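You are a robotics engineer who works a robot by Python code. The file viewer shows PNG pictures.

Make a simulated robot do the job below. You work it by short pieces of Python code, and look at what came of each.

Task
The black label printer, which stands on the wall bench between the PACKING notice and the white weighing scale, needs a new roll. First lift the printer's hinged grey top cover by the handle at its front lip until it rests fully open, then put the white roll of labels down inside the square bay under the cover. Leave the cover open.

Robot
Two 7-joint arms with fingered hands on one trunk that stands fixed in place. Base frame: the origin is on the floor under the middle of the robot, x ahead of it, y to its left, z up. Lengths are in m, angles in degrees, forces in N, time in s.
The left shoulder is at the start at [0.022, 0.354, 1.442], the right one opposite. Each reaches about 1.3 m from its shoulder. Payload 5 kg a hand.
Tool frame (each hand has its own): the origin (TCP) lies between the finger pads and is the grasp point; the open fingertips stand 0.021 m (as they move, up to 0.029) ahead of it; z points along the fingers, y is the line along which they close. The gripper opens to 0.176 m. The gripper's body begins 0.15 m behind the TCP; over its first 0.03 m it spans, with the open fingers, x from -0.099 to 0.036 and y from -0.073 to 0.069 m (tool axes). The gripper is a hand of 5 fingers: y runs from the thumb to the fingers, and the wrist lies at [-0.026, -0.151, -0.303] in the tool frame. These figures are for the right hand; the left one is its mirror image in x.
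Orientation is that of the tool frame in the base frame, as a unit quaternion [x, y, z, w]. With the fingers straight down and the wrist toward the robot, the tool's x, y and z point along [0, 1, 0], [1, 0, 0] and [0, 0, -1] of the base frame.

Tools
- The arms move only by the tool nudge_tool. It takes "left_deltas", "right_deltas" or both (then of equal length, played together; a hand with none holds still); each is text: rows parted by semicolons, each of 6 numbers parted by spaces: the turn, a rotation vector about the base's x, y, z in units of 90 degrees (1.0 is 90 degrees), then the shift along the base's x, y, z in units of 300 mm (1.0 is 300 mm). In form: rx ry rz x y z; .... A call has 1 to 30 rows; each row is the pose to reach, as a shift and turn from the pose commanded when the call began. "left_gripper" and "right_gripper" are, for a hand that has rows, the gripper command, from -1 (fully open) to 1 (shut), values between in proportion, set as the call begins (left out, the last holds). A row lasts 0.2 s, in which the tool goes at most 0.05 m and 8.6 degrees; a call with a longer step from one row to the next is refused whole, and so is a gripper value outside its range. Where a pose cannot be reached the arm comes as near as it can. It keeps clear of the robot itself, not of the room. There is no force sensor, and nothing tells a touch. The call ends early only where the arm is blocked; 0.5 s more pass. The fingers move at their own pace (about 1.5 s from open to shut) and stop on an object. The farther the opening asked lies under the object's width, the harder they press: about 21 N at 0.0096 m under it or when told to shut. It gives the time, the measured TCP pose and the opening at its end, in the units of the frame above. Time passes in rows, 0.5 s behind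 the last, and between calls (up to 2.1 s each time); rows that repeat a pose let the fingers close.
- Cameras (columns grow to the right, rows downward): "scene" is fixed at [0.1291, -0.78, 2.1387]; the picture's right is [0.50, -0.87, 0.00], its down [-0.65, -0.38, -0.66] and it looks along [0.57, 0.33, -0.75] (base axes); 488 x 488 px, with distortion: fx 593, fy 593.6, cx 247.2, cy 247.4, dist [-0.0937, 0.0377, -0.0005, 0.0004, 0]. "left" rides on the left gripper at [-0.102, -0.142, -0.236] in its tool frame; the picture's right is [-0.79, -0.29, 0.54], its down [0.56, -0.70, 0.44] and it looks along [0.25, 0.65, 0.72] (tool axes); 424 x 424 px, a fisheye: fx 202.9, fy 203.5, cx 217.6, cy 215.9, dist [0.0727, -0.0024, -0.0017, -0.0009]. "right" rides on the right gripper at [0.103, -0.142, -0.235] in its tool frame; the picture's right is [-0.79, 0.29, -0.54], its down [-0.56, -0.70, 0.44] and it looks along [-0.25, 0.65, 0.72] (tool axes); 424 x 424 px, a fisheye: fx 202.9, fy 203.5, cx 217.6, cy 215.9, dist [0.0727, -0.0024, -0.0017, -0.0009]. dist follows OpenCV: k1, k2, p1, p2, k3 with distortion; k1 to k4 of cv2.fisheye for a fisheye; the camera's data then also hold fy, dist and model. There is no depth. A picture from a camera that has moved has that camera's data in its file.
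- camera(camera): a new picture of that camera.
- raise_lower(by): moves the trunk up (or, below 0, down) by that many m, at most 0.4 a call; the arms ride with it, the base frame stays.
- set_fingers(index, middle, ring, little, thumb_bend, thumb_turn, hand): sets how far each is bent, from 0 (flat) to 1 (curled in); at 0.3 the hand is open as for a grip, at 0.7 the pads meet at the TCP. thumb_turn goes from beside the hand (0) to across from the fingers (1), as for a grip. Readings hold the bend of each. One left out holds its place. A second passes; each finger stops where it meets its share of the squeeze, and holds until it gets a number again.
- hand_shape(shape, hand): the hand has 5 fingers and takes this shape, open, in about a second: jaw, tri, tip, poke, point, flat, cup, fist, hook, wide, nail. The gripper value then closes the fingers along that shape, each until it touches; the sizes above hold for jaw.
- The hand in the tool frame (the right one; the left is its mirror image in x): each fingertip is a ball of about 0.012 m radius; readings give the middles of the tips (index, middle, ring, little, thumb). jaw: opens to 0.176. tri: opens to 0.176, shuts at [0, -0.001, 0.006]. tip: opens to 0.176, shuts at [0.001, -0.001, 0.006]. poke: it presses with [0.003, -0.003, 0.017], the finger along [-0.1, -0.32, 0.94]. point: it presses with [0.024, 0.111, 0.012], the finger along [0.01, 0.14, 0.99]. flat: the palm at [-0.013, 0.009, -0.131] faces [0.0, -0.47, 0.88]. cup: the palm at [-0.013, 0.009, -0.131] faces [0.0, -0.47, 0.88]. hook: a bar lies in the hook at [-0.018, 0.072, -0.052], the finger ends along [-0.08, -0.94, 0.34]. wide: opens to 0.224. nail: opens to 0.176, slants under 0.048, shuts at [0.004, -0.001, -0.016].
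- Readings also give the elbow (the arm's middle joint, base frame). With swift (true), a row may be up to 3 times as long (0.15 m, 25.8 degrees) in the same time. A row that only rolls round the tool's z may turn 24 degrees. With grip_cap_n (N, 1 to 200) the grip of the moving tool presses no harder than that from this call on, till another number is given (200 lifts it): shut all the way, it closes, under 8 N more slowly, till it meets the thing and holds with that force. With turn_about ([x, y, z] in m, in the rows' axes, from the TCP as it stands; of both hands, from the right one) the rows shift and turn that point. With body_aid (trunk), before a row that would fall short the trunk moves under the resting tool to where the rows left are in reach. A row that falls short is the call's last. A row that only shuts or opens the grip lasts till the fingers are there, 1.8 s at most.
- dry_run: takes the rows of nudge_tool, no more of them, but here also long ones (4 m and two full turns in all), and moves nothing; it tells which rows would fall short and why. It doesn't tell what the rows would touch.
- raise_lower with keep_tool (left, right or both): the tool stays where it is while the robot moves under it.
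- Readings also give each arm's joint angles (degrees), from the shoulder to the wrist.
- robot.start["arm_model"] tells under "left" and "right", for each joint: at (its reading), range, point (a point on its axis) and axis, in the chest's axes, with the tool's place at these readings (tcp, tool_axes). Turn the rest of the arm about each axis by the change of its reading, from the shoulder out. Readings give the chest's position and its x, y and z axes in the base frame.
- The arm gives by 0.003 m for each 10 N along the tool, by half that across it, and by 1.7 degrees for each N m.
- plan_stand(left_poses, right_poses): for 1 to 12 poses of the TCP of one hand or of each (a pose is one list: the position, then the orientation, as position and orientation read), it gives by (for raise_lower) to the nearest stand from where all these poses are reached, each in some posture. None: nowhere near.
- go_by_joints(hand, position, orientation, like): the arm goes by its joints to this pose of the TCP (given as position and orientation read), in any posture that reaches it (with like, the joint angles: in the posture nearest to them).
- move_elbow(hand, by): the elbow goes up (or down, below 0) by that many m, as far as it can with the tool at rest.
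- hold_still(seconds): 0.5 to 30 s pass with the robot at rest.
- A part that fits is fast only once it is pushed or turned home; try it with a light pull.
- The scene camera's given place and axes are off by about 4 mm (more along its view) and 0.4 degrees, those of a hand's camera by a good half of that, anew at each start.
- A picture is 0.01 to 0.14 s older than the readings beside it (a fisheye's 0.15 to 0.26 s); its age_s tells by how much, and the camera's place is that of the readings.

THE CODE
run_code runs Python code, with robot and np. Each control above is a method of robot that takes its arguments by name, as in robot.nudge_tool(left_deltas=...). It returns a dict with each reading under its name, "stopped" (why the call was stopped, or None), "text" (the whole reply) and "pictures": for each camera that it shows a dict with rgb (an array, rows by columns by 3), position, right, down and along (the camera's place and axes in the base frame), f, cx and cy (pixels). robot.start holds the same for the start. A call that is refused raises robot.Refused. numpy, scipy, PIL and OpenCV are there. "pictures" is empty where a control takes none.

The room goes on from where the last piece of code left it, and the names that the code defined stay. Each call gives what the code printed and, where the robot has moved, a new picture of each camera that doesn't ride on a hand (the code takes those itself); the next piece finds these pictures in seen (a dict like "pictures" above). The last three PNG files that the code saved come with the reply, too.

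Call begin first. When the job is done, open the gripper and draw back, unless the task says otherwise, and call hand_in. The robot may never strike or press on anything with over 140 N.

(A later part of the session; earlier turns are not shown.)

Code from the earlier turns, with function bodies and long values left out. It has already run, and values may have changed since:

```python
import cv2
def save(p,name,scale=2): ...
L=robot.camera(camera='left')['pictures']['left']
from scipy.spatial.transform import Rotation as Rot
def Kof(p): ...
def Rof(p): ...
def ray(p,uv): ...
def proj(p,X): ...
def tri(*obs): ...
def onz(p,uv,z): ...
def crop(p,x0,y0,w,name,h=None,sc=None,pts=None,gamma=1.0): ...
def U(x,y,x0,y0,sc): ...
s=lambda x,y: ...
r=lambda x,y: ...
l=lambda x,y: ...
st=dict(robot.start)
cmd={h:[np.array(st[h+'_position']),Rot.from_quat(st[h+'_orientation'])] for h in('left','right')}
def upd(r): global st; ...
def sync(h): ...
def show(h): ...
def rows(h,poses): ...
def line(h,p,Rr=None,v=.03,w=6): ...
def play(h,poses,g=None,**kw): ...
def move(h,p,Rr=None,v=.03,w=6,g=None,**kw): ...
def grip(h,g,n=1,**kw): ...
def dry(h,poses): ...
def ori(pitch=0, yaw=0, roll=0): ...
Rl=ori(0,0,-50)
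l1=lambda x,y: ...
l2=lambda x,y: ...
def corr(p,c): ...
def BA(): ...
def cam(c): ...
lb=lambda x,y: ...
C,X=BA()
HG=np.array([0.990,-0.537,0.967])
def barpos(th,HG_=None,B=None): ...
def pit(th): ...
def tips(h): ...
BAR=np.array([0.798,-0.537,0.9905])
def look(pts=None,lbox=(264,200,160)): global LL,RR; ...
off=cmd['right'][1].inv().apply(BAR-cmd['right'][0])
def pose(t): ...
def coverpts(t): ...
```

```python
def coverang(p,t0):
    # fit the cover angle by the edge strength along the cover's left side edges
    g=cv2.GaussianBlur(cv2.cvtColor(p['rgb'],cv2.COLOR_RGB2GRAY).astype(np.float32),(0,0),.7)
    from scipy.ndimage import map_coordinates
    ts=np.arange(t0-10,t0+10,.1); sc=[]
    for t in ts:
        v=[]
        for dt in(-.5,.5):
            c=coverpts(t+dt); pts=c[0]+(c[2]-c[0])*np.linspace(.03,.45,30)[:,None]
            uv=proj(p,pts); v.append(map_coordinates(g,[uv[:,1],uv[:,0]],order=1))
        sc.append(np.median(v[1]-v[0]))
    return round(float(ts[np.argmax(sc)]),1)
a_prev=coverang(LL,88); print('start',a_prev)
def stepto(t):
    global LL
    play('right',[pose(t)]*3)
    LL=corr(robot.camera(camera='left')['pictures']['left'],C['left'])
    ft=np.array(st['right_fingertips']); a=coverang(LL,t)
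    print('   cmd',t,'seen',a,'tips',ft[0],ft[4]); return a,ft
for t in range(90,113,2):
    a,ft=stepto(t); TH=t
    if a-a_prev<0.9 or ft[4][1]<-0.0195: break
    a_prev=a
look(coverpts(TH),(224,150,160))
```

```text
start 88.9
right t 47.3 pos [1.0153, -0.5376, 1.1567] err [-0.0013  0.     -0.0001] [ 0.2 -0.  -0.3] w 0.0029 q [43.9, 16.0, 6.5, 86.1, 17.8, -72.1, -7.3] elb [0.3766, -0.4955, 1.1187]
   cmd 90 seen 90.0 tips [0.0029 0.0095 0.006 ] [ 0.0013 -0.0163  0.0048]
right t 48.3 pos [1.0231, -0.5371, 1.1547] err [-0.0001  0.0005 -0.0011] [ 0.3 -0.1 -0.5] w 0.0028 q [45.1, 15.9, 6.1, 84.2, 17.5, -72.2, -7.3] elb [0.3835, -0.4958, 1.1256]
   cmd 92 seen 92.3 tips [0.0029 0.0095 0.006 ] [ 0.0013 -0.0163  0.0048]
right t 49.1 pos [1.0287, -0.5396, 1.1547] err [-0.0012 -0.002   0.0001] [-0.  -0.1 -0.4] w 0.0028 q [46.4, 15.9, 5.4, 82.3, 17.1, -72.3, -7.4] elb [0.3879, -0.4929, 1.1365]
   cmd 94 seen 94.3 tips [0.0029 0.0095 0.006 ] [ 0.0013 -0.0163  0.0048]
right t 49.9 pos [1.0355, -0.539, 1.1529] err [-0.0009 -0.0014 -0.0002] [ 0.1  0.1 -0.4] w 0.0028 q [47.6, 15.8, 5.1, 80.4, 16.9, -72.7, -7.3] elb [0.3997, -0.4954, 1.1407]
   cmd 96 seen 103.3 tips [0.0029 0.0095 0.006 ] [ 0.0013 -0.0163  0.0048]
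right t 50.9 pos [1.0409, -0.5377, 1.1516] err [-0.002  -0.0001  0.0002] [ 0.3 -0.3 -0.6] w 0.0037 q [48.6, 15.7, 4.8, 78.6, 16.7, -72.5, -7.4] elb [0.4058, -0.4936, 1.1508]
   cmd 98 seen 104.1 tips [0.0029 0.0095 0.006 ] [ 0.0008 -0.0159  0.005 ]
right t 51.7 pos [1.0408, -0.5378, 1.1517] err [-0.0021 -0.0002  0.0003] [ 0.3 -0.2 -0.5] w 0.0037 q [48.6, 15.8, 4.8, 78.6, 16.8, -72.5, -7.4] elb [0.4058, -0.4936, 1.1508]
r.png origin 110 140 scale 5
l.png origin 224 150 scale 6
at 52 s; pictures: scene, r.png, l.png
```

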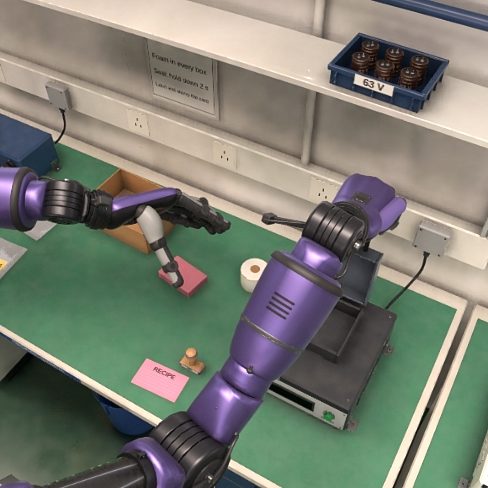

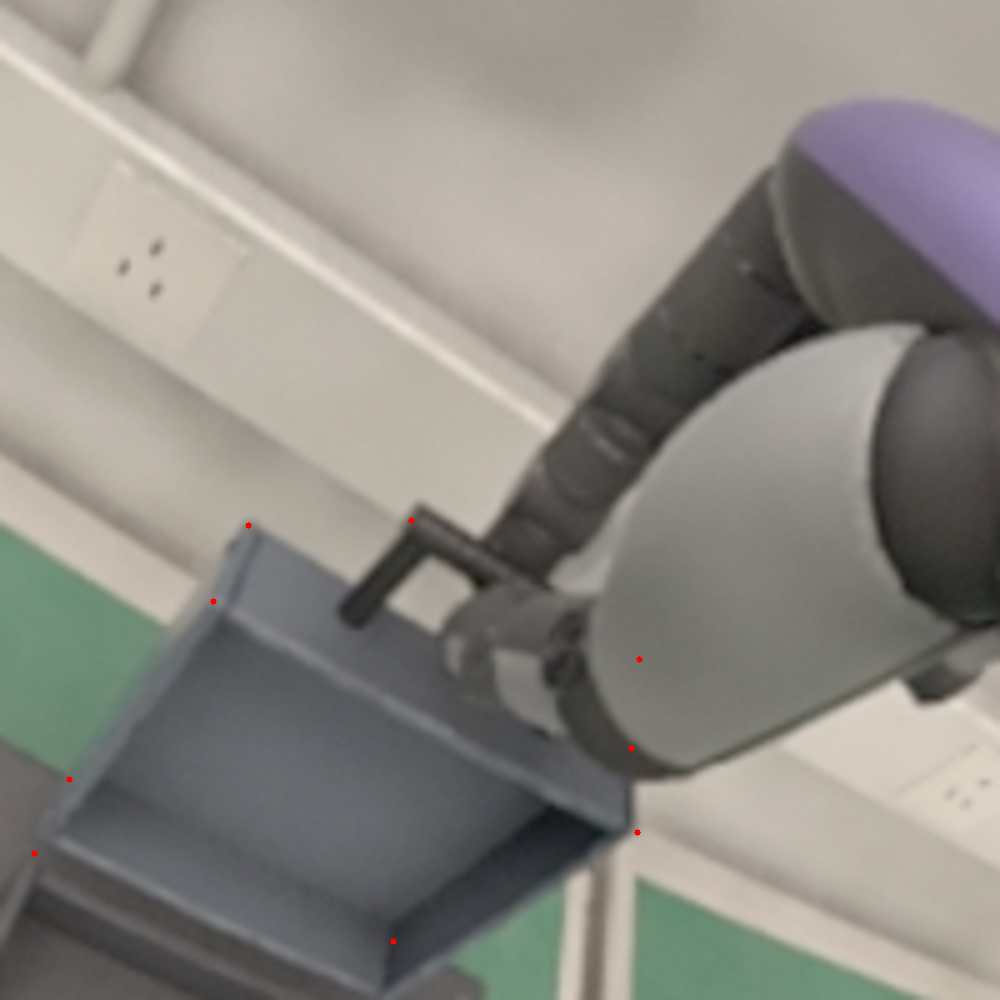

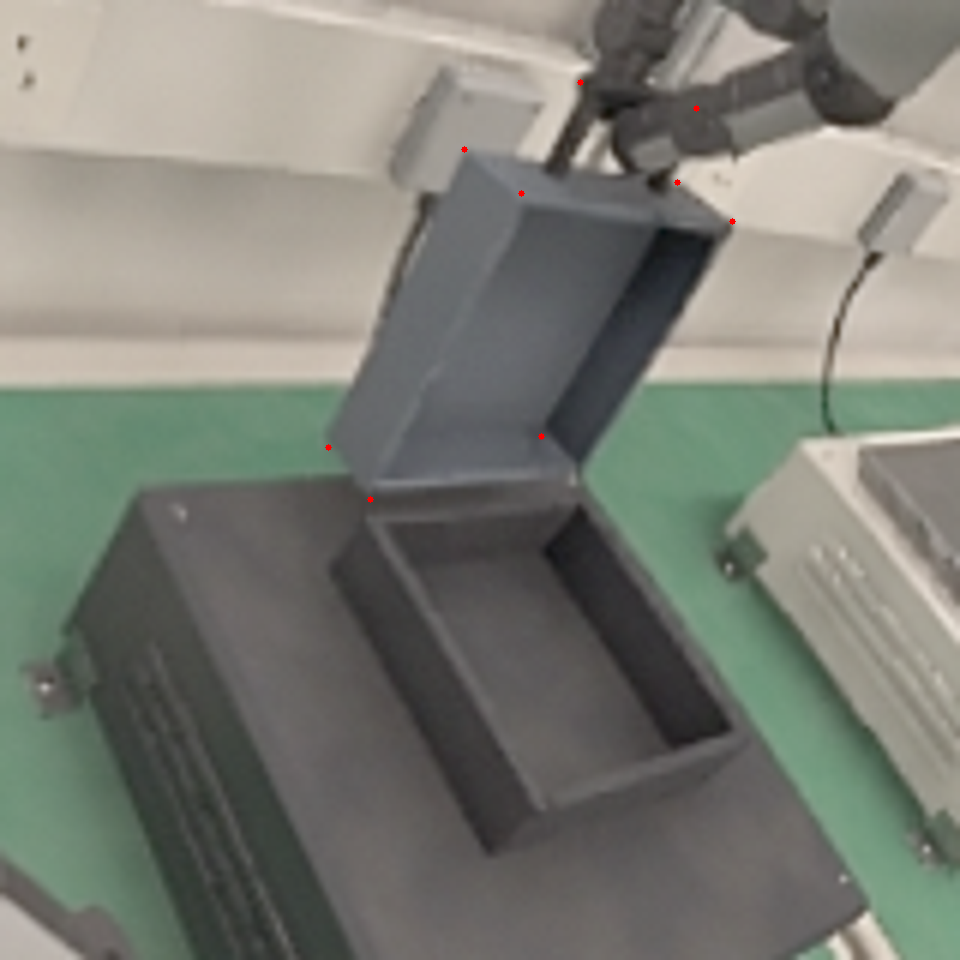

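```python
from scipy.ndimage import map_coordinates
def coverang(p,t0):
    g=cv2.GaussianBlur(cv2.cvtColor(p['rgb'],cv2.COLOR_RGB2GRAY).astype(np.float32),(0,0),.8)
    ts=np.arange(t0-7,t0+5,.1); sc=[]
    base=np.array([[x,-.5015,.9905] for x in np.linspace(.812,.832,12)])
    for t in ts:
        uv=proj(p,HG+Rot.from_euler('y',t,degrees=True).apply(base-HG))
        sc.append(map_coordinates(g,[uv[:,1],uv[:,0]],order=3).mean())
    return round(float(ts[np.argmin(sc)]),1)
def pose(t):
    Rr=ori(pit(t)); b=barpos(t); u=(b-HG)/np.linalg.norm(b-HG)
    return (b+0.002*u-Rr.apply(off),Rr)
a_prev=coverang(LL,98); print('start',a_prev)
for t in range(100,115,2):
    a,ft=stepto(t); TH=t
    if a-a_prev<1.0 or ft[4][1]<-0.0195: break
    a_prev=a
look(coverpts(TH),(224,150,160))
```

```text
start 96.9
right t 52.6 pos [1.0494, -0.5379, 1.1497] err [-0.0006 -0.0003 -0.0017] [-0.3 -0.2 -0.4] w 0.0038 q [49.9, 15.7, 4.2, 76.5, 16.4, -72.5, -7.6] elb [0.4125, -0.4955, 1.159]
   cmd 100 seen 99.2 tips [0.0029 0.0095 0.006 ] [ 0.0008 -0.0159  0.005 ]
right t 53.6 pos [1.0545, -0.5376, 1.1482] err [-0.0019  0.     -0.0011] [ 0.1 -0.2 -0.5] w 0.0041 q [51.0, 15.7, 3.9, 74.7, 16.4, -72.5, -7.8] elb [0.417, -0.4936, 1.1686]
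   cmd 102 seen 100.8 tips [0.0029 0.0095 0.006 ] [ 0.0008 -0.0159  0.005 ]
right t 54.6 pos [1.0609, -0.5384, 1.1458] err [-0.0019 -0.0008 -0.0011] [-0.   0.2 -0.5] w 0.0036 q [52.6, 15.6, 3.4, 72.1, 16.1, -72.7, -8.0] elb [0.4222, -0.4916, 1.1749]
   cmd 104 seen 103.1 tips [0.0029 0.0095 0.006 ] [ 0.0008 -0.0159  0.005 ]
right t 55.7 pos [1.0668, -0.5378, 1.1431] err [-0.0023 -0.0002 -0.0012] [ 0.1  0.1 -0.4] w 0.0039 q [53.8, 15.5, 3.1, 69.8, 16.0, -72.5, -8.1] elb [0.4268, -0.488, 1.1869]
   cmd 106 seen 104.7 tips [0.0029 0.0095 0.006 ] [ 0.0008 -0.0159  0.005 ]
right t 56.7 pos [1.0739, -0.5375, 1.1415] err [-0.0014  0.0001 -0.    ] [-0.2 -0.2 -0.4] w 0.0039 q [54.9, 15.4, 2.6, 67.6, 15.7, -72.0, -8.3] elb [0.4359, -0.4887, 1.1935]
   cmd 108 seen 107.0 tips [0.0029 0.0095 0.006 ] [ 0.0008 -0.0159  0.005 ]
right t 57.4 pos [1.0795, -0.5377, 1.1376] err [-0.0019 -0.0001 -0.0009] [-0.  -0.2 -0.3] w 0.0039 q [56.2, 15.3, 2.3, 65.1, 15.6, -71.8, -8.6] elb [0.4421, -0.4872, 1.2028]
   cmd 110 seen 108.9 tips [0.0029 0.0095 0.006 ] [ 0.0008 -0.0159  0.005 ]
right t 58.5 pos [1.0857, -0.5383, 1.1344] err [-0.0016 -0.0007 -0.0008] [ 0.2 -0.3 -0.3] w 0.0039 q [57.4, 15.2, 2.0, 62.8, 15.5, -71.4, -8.8] elb [0.446, -0.4873, 1.2093]
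   cmd 112 seen 110.9 tips [0.0029 0.0095 0.006 ] [ 0.0008 -0.0159  0.005 ]
right t 59.5 pos [1.0886, -0.5376, 1.1336] err [-0.0046  0.      0.0018] [ 0.  -0.2 -0.2] w 0.0044 q [58.9, 15.1, 1.6, 60.3, 15.2, -71.4, -9.0] elb [0.454, -0.4845, 1.2185]
   cmd 114 seen 110.7 tips [0.0026 0.0064 0.0062] [ 0.0013 -0.0169  0.0051]
right t 60.3 pos [1.0887, -0.5376, 1.1337] err [-0.0045  0.      0.0019] [ 0.  -0.2 -0.2] w 0.0038 q [58.8, 15.1, 1.6, 60.3, 15.2, -71.4, -9.0] elb [0.454, -0.4845, 1.2185]
r.png origin 110 140 scale 5
l.png origin 224 150 scale 6
at 60 s; pictures: scene, r.png, l.png
```

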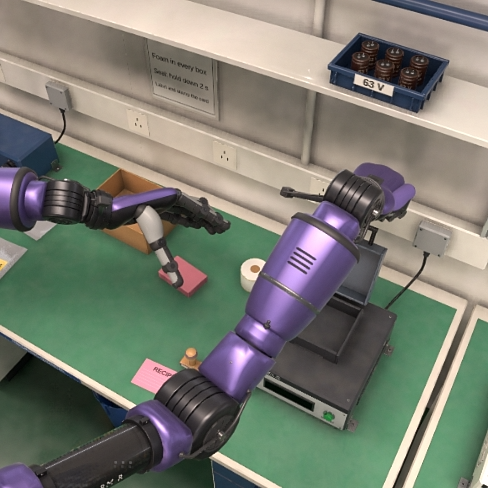

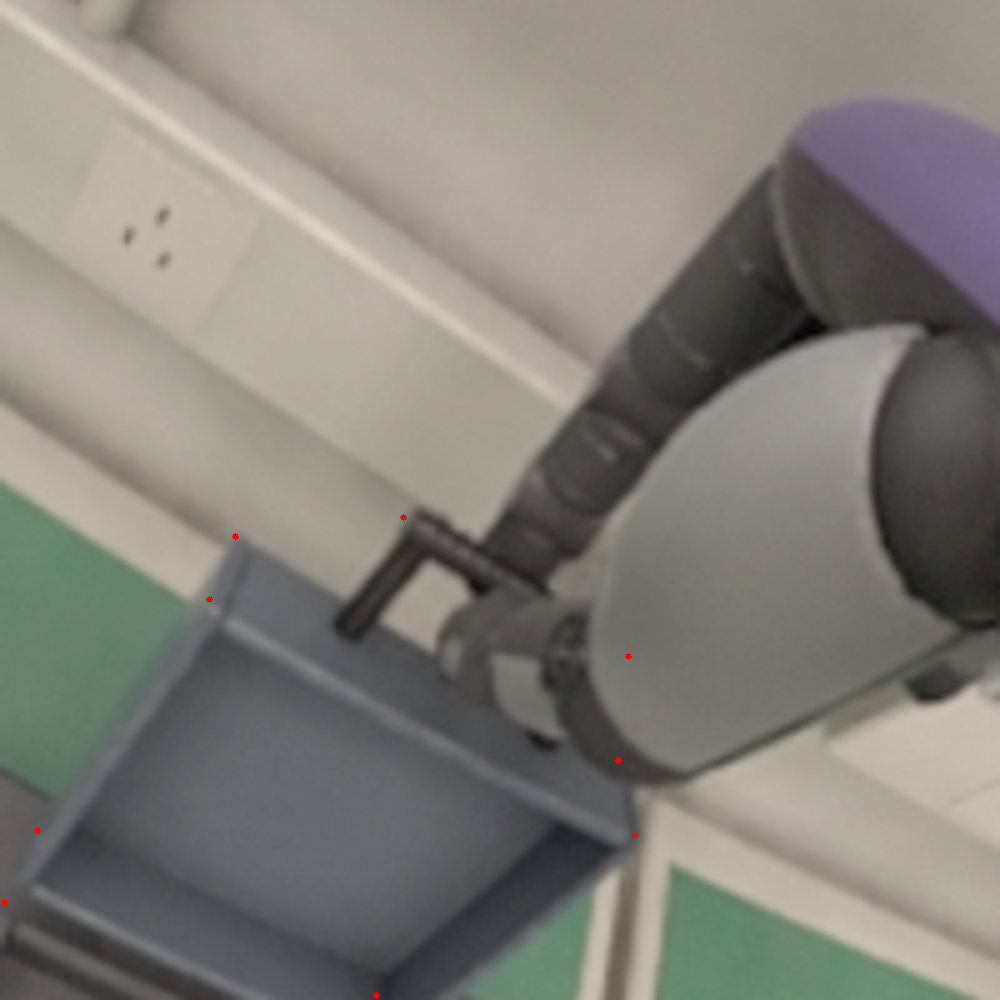

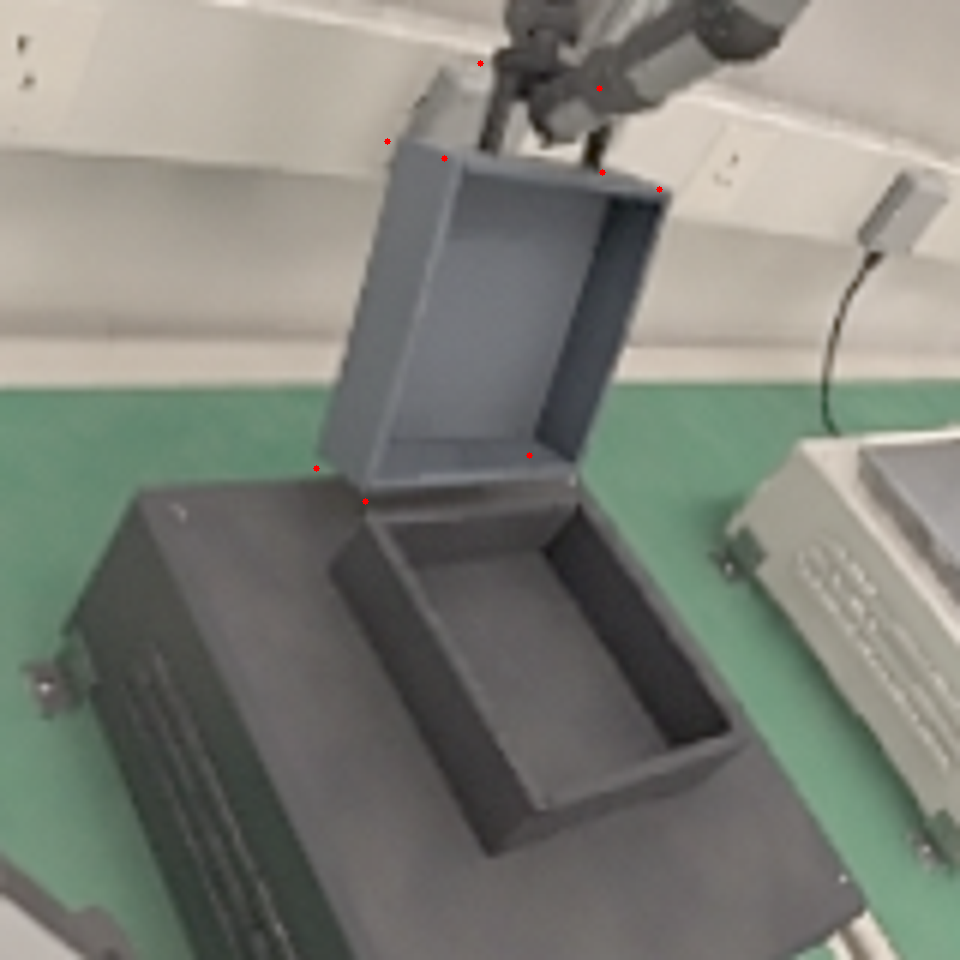

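```python
play('right',[pose(112.3)]*2)
grip('right',0.66)
print(st['right_fingertips'])
p,Rr=cmd['right']
move('right',p+np.array([0,0,0.045]),v=.008)
look(coverpts(111),(224,130,160))
print(coverang(LL,111))
```

```text
right t 61.1 pos [1.0854, -0.5377, 1.1342] err [-0.0028 -0.0001 -0.0005] [ 0.  -0.2 -0.2] w 0.003 q [57.7, 15.2, 1.9, 62.4, 15.5, -71.4, -8.8] elb [0.447, -0.4862, 1.2123]
right t 62.6 pos [1.0849, -0.5372, 1.136] err [-0.0033  0.0004  0.0013] [ 0.1 -0.1 -0.2] w 0.0313 q [57.9, 15.2, 1.9, 62.2, 15.5, -71.5, -8.9] elb [0.4461, -0.4871, 1.2097]
[[0.001, 0.0283, 0.0065], [-0.0149, -0.0063, -0.0881], [-0.0428, -0.0123, -0.0978], [-0.0637, -0.0143, -0.1103], [0.0014, -0.0291, 0.0055]]
right t 64.3 pos [1.0864, -0.5378, 1.1806] err [-0.0018 -0.0002  0.0009] [ 0.  -0.1 -0.2] w 0.031 q [60.9, 15.4, 1.5, 62.2, 15.3, -74.5, -8.4] elb [0.4616, -0.4914, 1.2367]
right t 65.1 pos [1.087, -0.5375, 1.1785] err [-0.0012  0.0001 -0.0012] [ 0.  -0.1 -0.2] w 0.031 q [60.9, 15.5, 1.5, 62.1, 15.3, -74.4, -8.5] elb [0.4616, -0.4914, 1.2367]
r.png origin 110 140 scale 5
l.png origin 224 130 scale 6
110.7
at 65 s; pictures: scene, r.png, l.png
```

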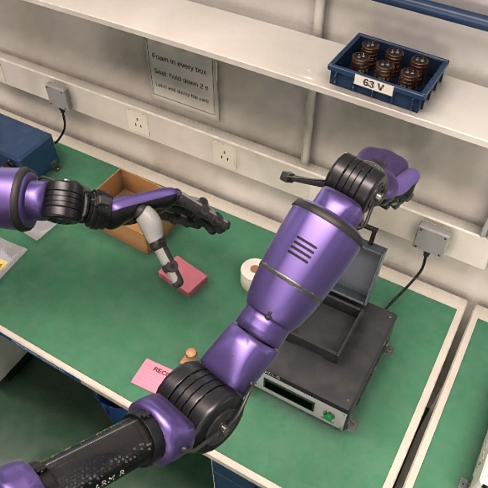

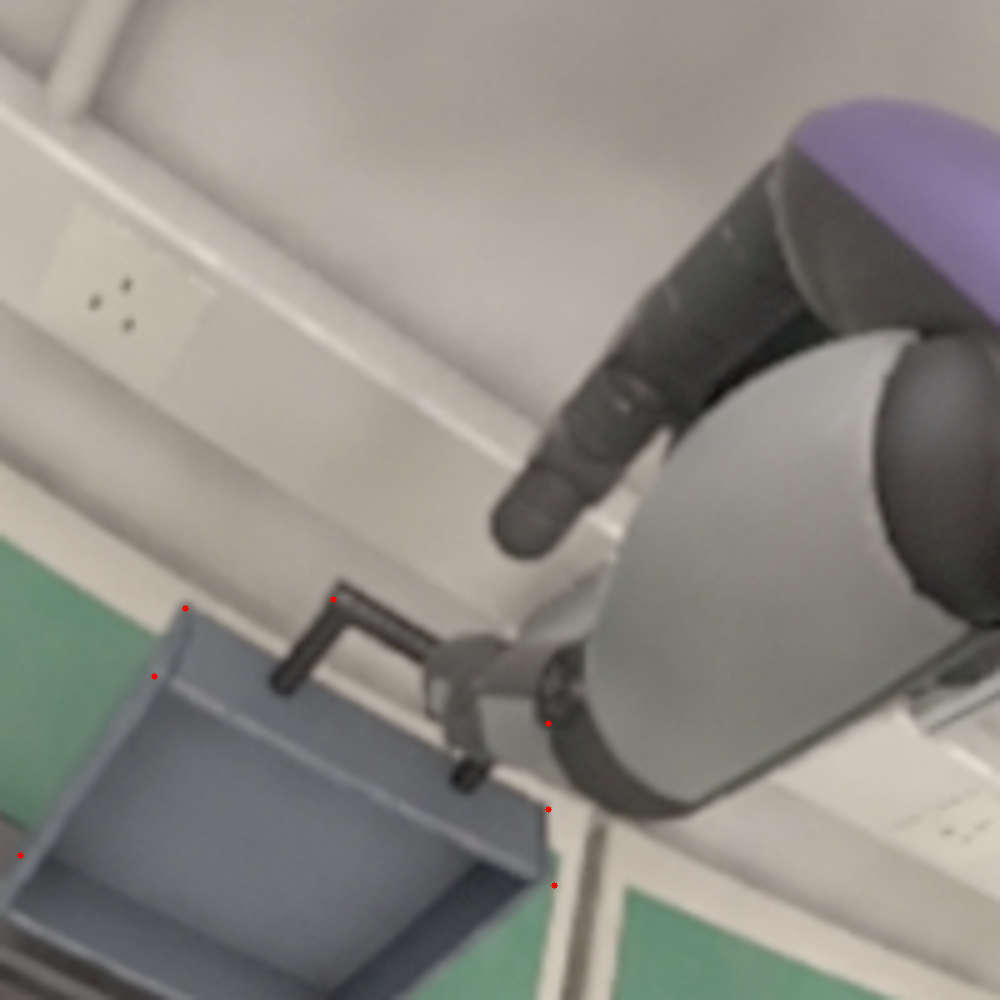

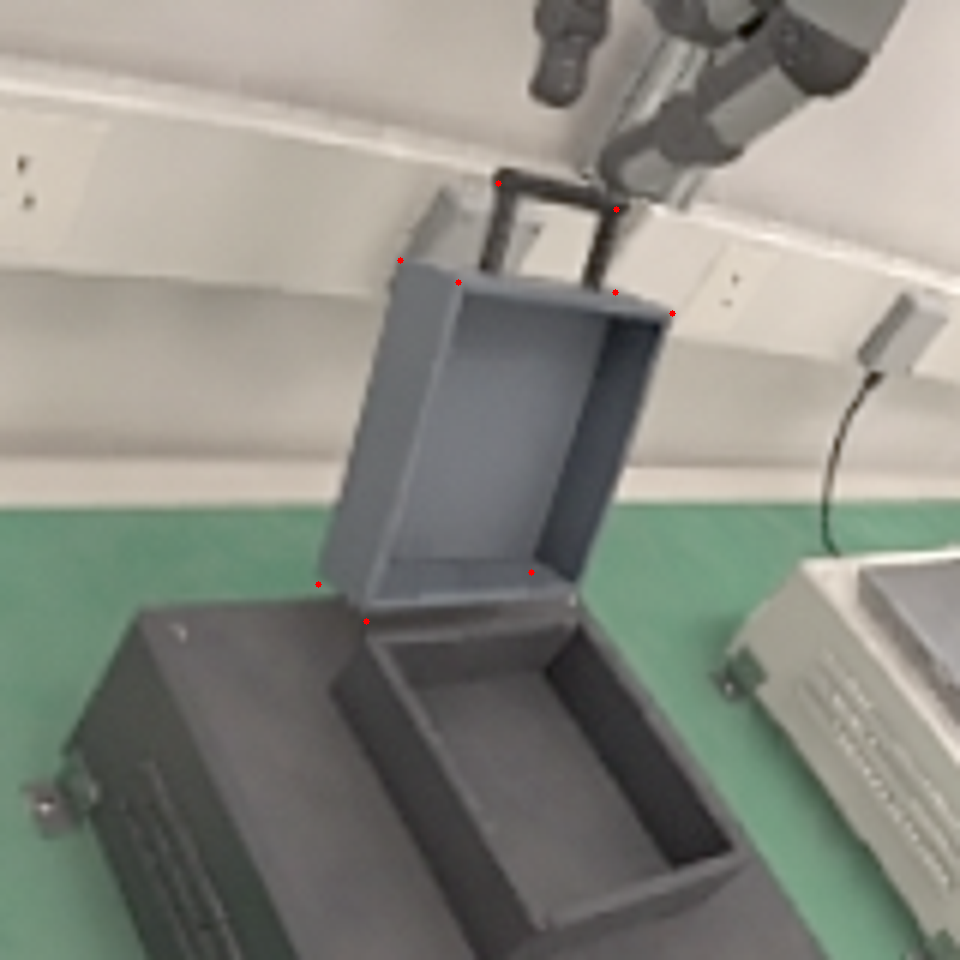

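```python
p,Rr=cmd['right']
move('right',p+np.array([-0.03,0,0.02]),v=.015)
move('right',[0.80,-0.66,1.21],ori(5),v=.03)
R2=corr(cam('right'),C['right']); L5=corr(robot.camera(camera='left')['pictures']['left'],C['left']); S2=corr(robot.camera(camera='scene')['pictures']['scene'],C['scene'])
save(R2,'r.png')
crop(L5,260,215,100,'l.png',gamma=.6)
crop(S2,230,220,166,'s.png',gamma=.6)
```

```text
right t 66.1 pos [1.0561, -0.5362, 1.2003] err [-0.0021  0.0014  0.0006] [ 0.1 -0.5 -0.3] w 0.031 q [58.4, 16.0, 2.1, 69.8, 15.6, -79.2, -7.1] elb [0.4482, -0.4945, 1.2165]
right t 68.5 pos [0.7981, -0.6606, 1.2097] err [-0.0019 -0.0006 -0.0003] [ 0.1 -0.9 -0.5] w 0.0307 q [41.6, 26.8, 17.3, 101.6, 27.1, -105.4, -9.8] elb [0.3345, -0.5882, 1.1346]
l.png origin 260 215 scale 10
s.png origin 230 220 scale 6
at 69 s; pictures: scene, r.png, l.png, s.png
```

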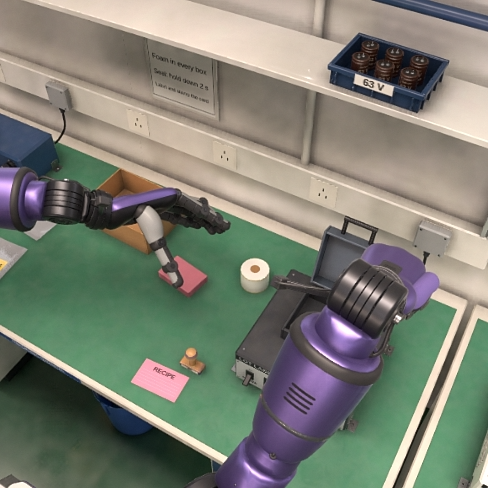

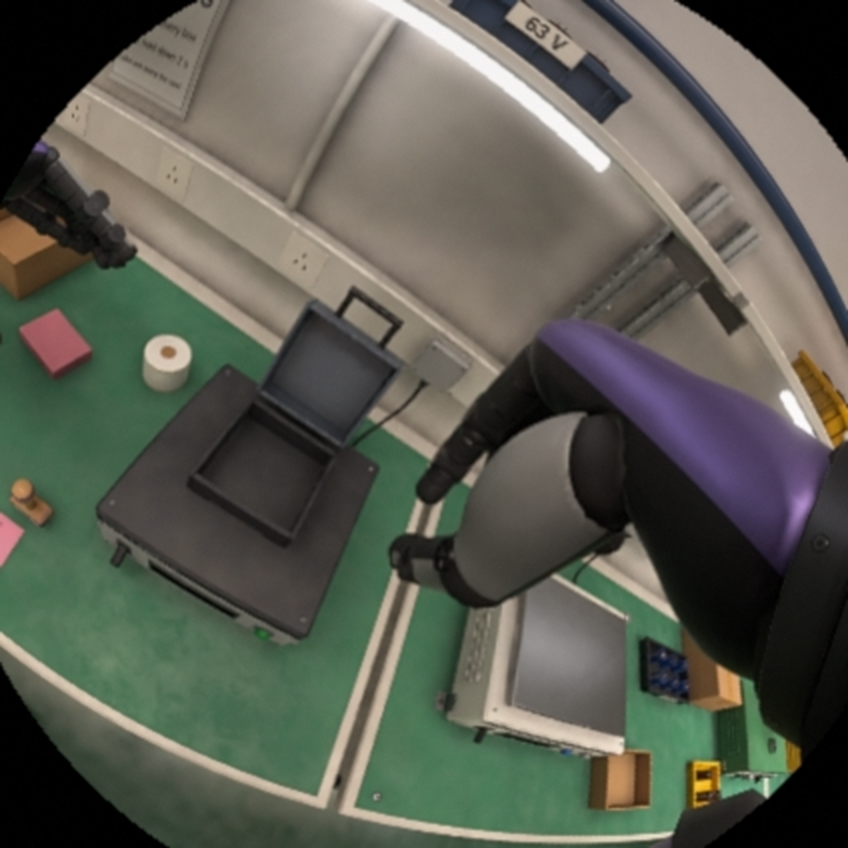

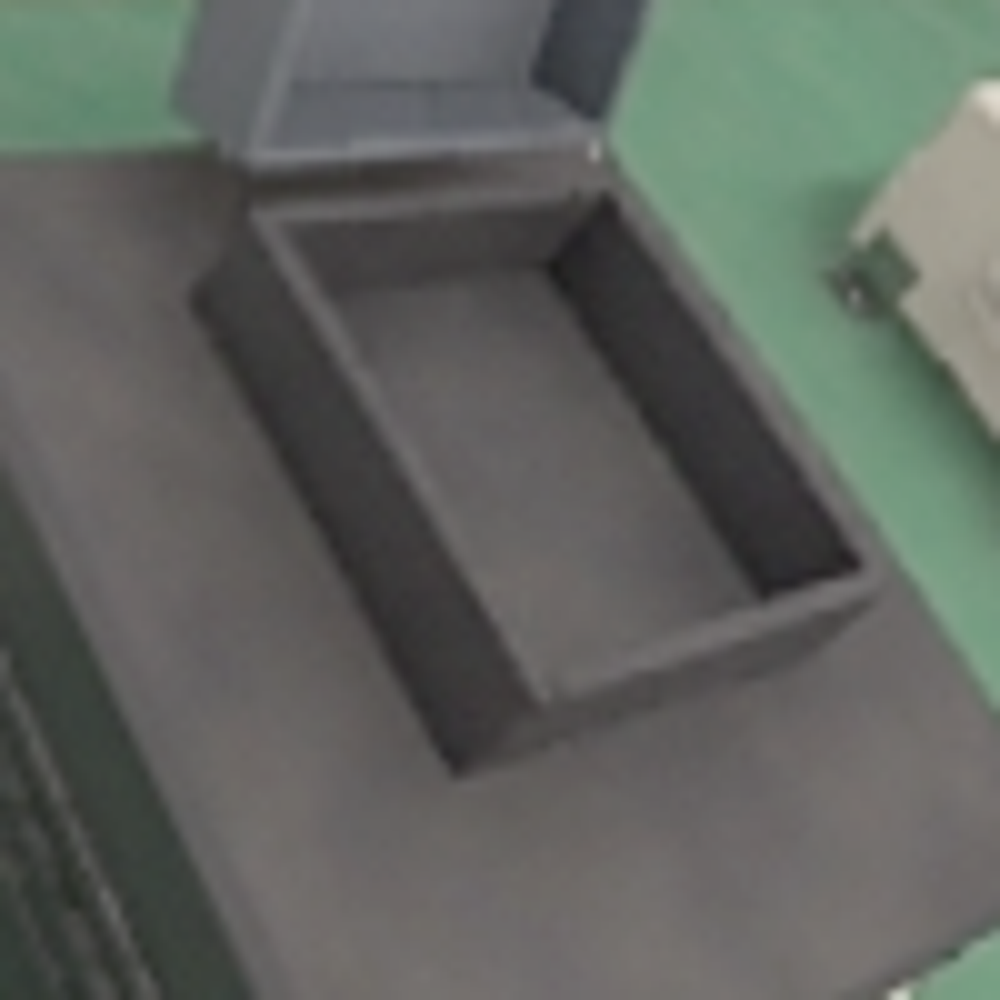

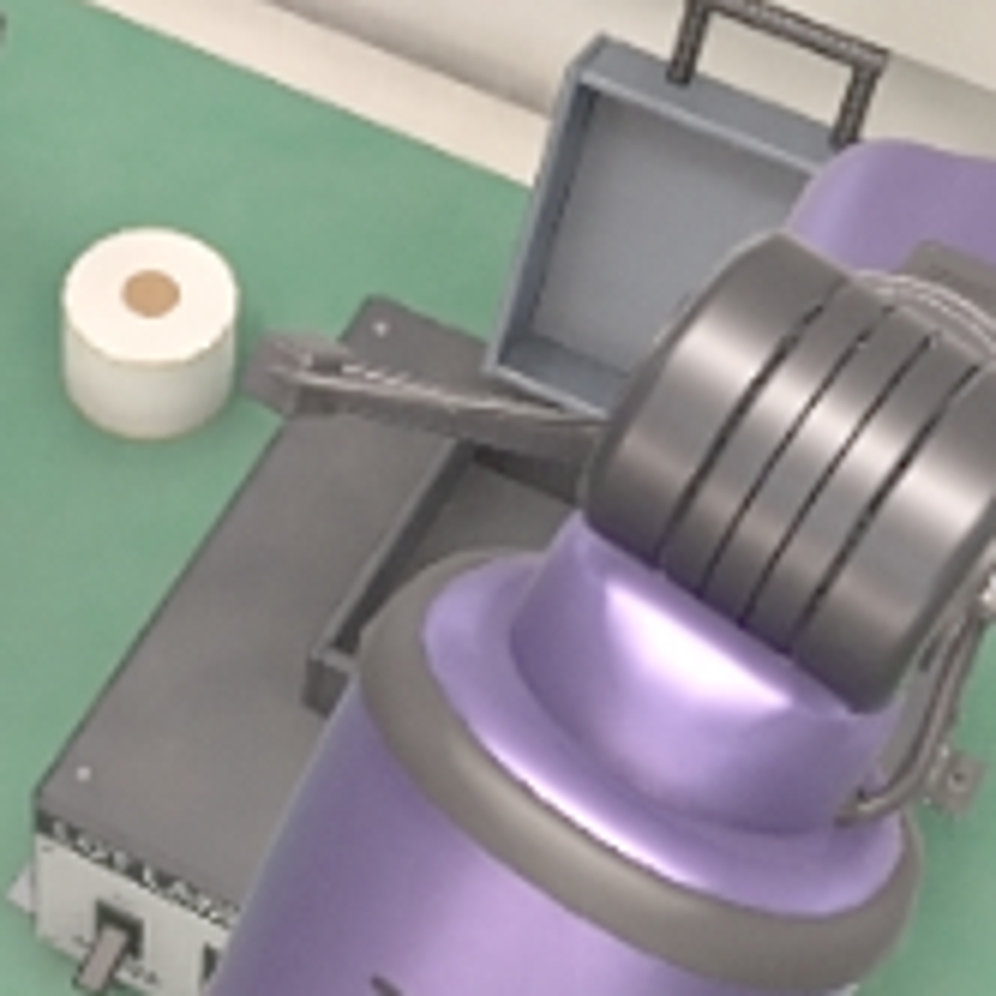

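```python
l5=lambda x,y:U(x,y,260,215,10)
for n,uv in dict(BLo=(250,210),BRi=(612,196),FRi=(865,566),FRo=(885,585),FLo=(540,705),BLi=(280,222),FLi=(553,688)).items(): print(n,onz(L5,l5(*uv),0.963))
for z in (.92,.926,.932): print('floor BR',onz(L5,l5(548,266),z))
s2=lambda x,y:U(x,y,230,220,6)
print('roll top',onz(S2,s2(151,293),.861),onz(S2,s2(62,296),.861),onz(S2,s2(239,296),.861),onz(S2,s2(151,227),.861),onz(S2,s2(151,364),.861))
print(tri((S2,s2(151,293)),(R2,U(169,352,0,0,2)),(corr(L,C['left']),l(173,551)[1])))
for z in (.80,.805,.81): print(z,onz(S2,s2(149,440),z))
ROLL=np.array([1.040,-0.2795,0.861])
a=np.linspace(0,2*np.pi,16,endpoint=False)
def circ(c,r,z): return np.c_[c[0]+r*np.cos(a),c[1]+r*np.sin(a),0*a+z]
bay=np.array([[x,y,.963] for x in(.838,.984) for y in(-.463,-.609)])
crop(R2,60,150,140,'r.png',gamma=.6,pts=np.vstack([circ(ROLL,.035,.861),circ(ROLL,.035,.805),bay]))
```

```text
BLo [ 0.9869 -0.4647  0.963 ]
BRi [ 0.9793 -0.6069  0.963 ]
FRi [ 0.8459 -0.6055  0.963 ]
FRo [ 0.8389 -0.6086  0.963 ]
FLo [ 0.8384 -0.4636  0.963 ]
BLi [ 0.9821 -0.4722  0.963 ]
FLi [ 0.8413 -0.4703  0.963 ]
floor BR [ 0.9866 -0.6192  0.92  ]
floor BR [ 0.9825 -0.6108  0.926 ]
floor BR [ 0.9785 -0.6025  0.932 ]
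roll top [ 1.04   -0.2784  0.861 ] [ 1.0178 -0.2436  0.861 ] [ 1.0588 -0.3145  0.861 ] [ 1.0747 -0.2587  0.861 ] [ 1.0038 -0.2989  0.861 ]
(array([ 1.0434, -0.2807,  0.8569]), [1.4, 1.0, 0.2])
0.8 [ 1.0057 -0.2974  0.8   ]
0.805 [ 1.0024 -0.2992  0.805 ]
0.81 [ 0.9992 -0.301   0.81  ]
r.png origin 60 150 scale 7
at 69 s; pictures: r.png
```

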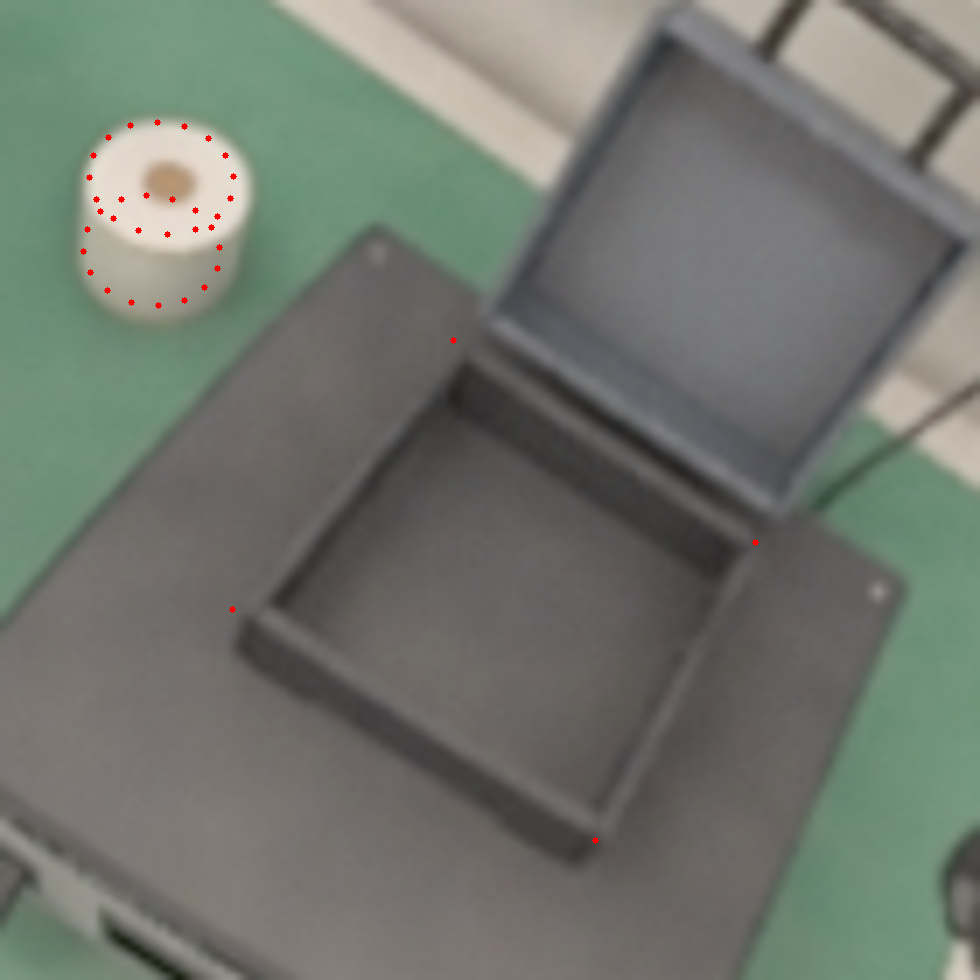

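```python
move('left',[0.86,0.10,1.08],Rl,v=.04)
upd(robot.hand_shape(shape='tri',hand='right')); print(st['right_fingertips'],st['right_bend'])
sync('right')
grip('right',-0.3); print(st['right_fingertips'],st['right_bend'])
Rg=ori(0,-45)
P=line('right',[0.86,-0.40,1.16],ori(0,-30),v=.04)
dry('right',P+[([0.95,-0.3,1.1],Rg),([1.04,-0.28,1.05],Rg),([1.04,-0.28,0.845],Rg),([1.04,-0.28,1.05],Rg),([0.9125,-0.3,1.06],Rg),([0.9125,-0.537,1.06],Rg),([0.9125,-0.537,0.968],Rg)])
```

```text
left t 72.2 pos [0.8578, 0.1008, 1.0812] err [-0.0022  0.0008  0.0012] [-0.3 -0.2  0.2] w 0.1759 q [74.3, 46.0, -88.4, 97.4, 60.9, -22.6, 81.5] elb [0.3816, 0.6872, 1.343]
[[0.014, 0.0986, 0.0068], [-0.0158, 0.0907, 0.0071], [-0.043, -0.0125, -0.097], [-0.0637, -0.0136, -0.1076], [-0.0002, -0.1002, 0.0041]] [0.31, 0.35, 0.95, 0.96, 0.3, 0.97]
right t 74.6 pos [0.7974, -0.6599, 1.2103] err [-0.0001 -0.0002  0.0001] [0. 0. 0.] w 0.1135 q [41.8, 26.9, 16.8, 101.2, 26.9, -105.8, -9.7] elb [0.338, -0.589, 1.1365]
[[0.0151, 0.0691, 0.0069], [-0.0158, 0.0707, 0.0067], [-0.043, -0.0125, -0.097], [-0.0628, -0.0142, -0.1081], [0.0009, -0.0713, 0.005]] [0.44, 0.44, 0.95, 0.96, 0.44, 0.99]
every row is in reach
right fingertips at the last pose, as now bent (base frame): [[0.972, -0.576, 0.962], [0.951, -0.599, 0.962], [0.874, -0.56, 1.066], [0.859, -0.573, 1.077], [0.863, -0.488, 0.964]]
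at 75 s; pictures: scene
```

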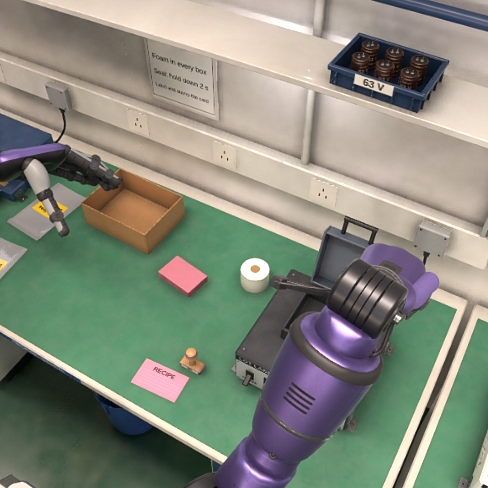

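```python
play('right',P)
move('right',[0.96,-0.29,1.08],Rg,v=.03)
move('right',[1.041,-0.28,0.93],Rg,v=.025)
R3=corr(cam('right'),C['right']); L6=corr(robot.camera(camera='left')['pictures']['left'],C['left']); show('right')
ROLL=np.array([1.041,-0.28,0.860])
pts=np.vstack([circ(ROLL,.04,.860),ROLL])
crop(R3,90,180,200,'r.png',pts=pts,gamma=.8)
save(L6,'l.png')
```

```text
right t 76.6 pos [0.8624, -0.4012, 1.1583] err [ 0.0024 -0.0012 -0.0017] [-0.3  0.1 -0.4] w 0.1136 q [47.3, 12.2, -12.6, 99.6, -3.7, -112.9, 33.0] elb [0.4016, -0.4538, 1.1322]
right t 78.3 pos [0.9582, -0.2919, 1.0819] err [-0.0018 -0.0019  0.0019] [-0.1  0.8 -0.1] w 0.1136 q [55.7, 5.5, -27.3, 74.0, -7.2, -105.9, 58.4] elb [0.4489, -0.3841, 1.1857]
right t 80.1 pos [1.0398, -0.2802, 0.9321] err [-0.0012 -0.0002  0.0021] [0.1 0.8 0.2] w 0.1136 q [58.9, 0.1, -28.8, 45.5, -8.7, -83.1, 64.3] elb [0.4661, -0.339, 1.2076]
right t 80.9 pos [1.0415, -0.2798, 0.9304] err [0.0005 0.0002 0.0004] [0.2 0.2 0.1] w 0.1136 q [58.4, 0.3, -28.8, 46.2, -8.9, -82.9, 64.6] elb [0.4605, -0.3386, 1.2065]
r.png origin 90 180 scale 5
at 81 s; pictures: scene, r.png, l.png
```

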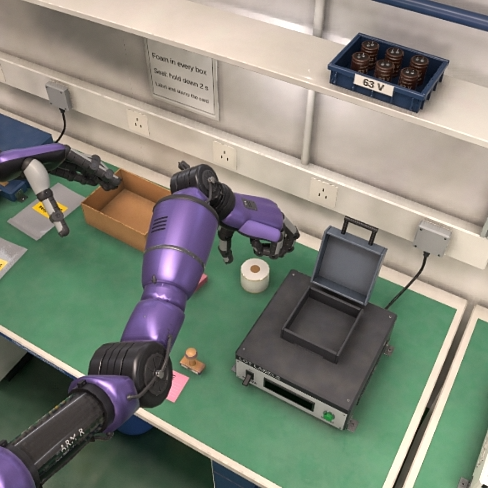

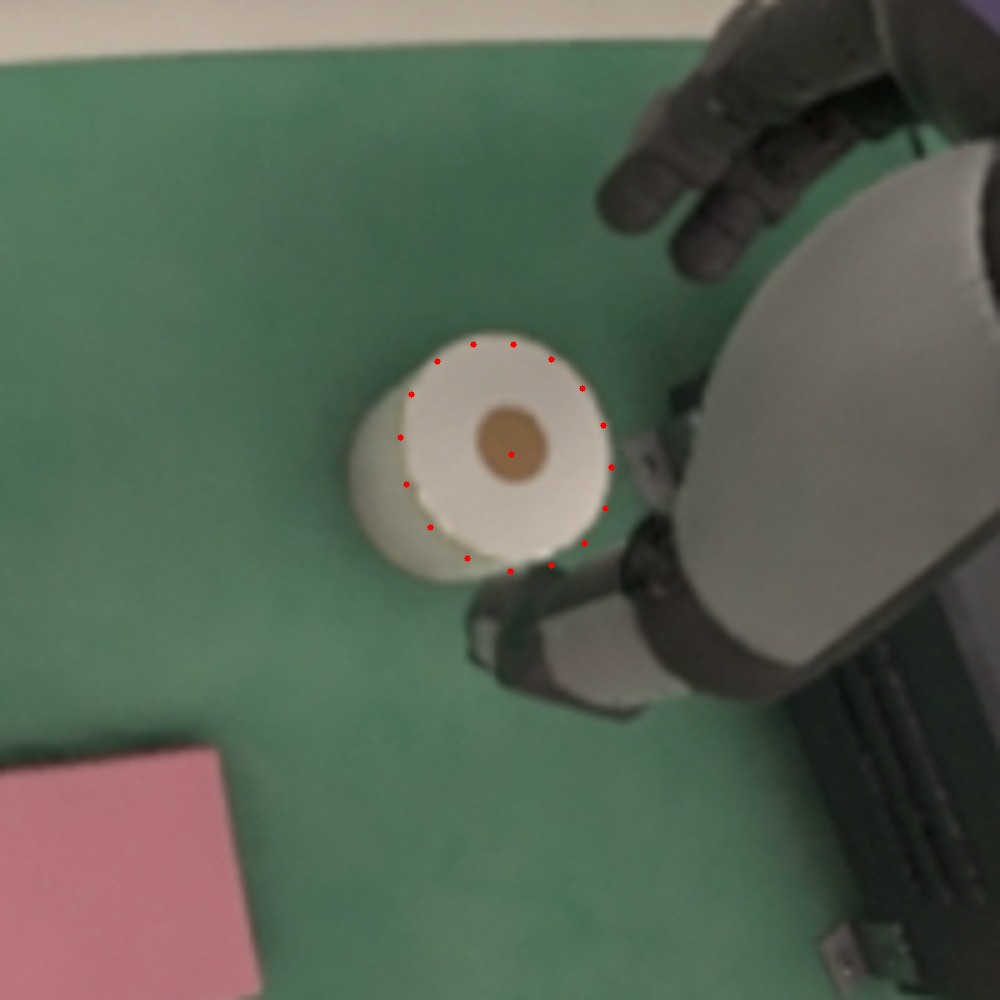

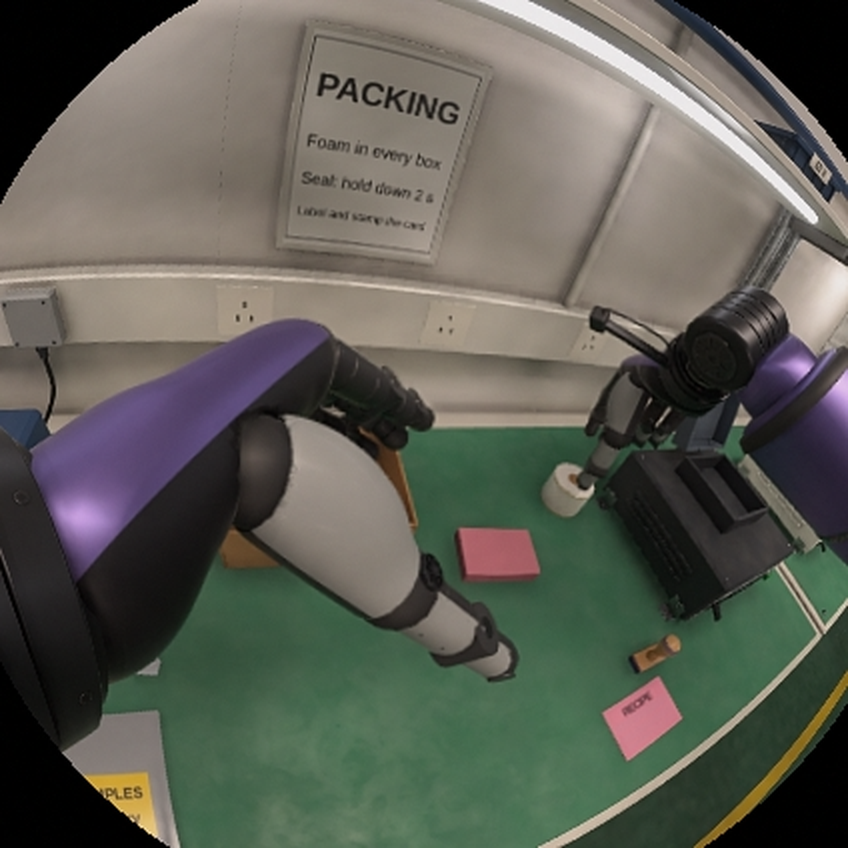

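```python
c,e=tri((S2,s2(151,293)),(R3,U(512,443,90,180,5)),(corr(L,C['left']),l(173,551)[1])); print(c,e, onz(R3,U(512,443,90,180,5),.861))
G=np.array([1.0445,-0.2795,0.847])
move('right',[G[0],G[1],0.89],v=.015)
move('right',G,v=.01)
R4=corr(cam('right'),C['right']); L6=corr(robot.camera(camera='left')['pictures']['left'],C['left']); show('right')
crop(R4,110,170,200,'r.png',gamma=.8)
crop(L6,240,190,100,'l.png',gamma=.8)
```

```text
[ 1.042  -0.2797  0.8613] [0.8, 1.5, 0.2] [ 1.0443 -0.2812  0.861 ]
right t 82.7 pos [1.0449, -0.2813, 0.8911] err [ 0.0004 -0.0018  0.0011] [-0.   0.4  0. ] w 0.1136 q [59.2, 0.7, -33.8, 40.6, -5.5, -78.3, 68.2] elb [0.4655, -0.3388, 1.2139]
right t 84.3 pos [1.044, -0.2833, 0.8459] err [-0.0005 -0.0038 -0.0011] [-0.2  0.8 -0.4] w 0.1136 q [61.6, 1.5, -44.9, 33.7, 3.4, -73.5, 73.5] elb [0.4698, -0.342, 1.2229]
right t 85.1 pos [1.0448, -0.2802, 0.8496] err [ 0.0003 -0.0007  0.0026] [-0.   0.4 -0.2] w 0.1136 q [61.4, 1.7, -44.9, 34.7, 3.3, -73.7, 73.7] elb [0.4707, -0.3431, 1.2181]
r.png origin 110 170 scale 5
l.png origin 240 190 scale 10
at 85 s; pictures: scene, r.png, l.png
```

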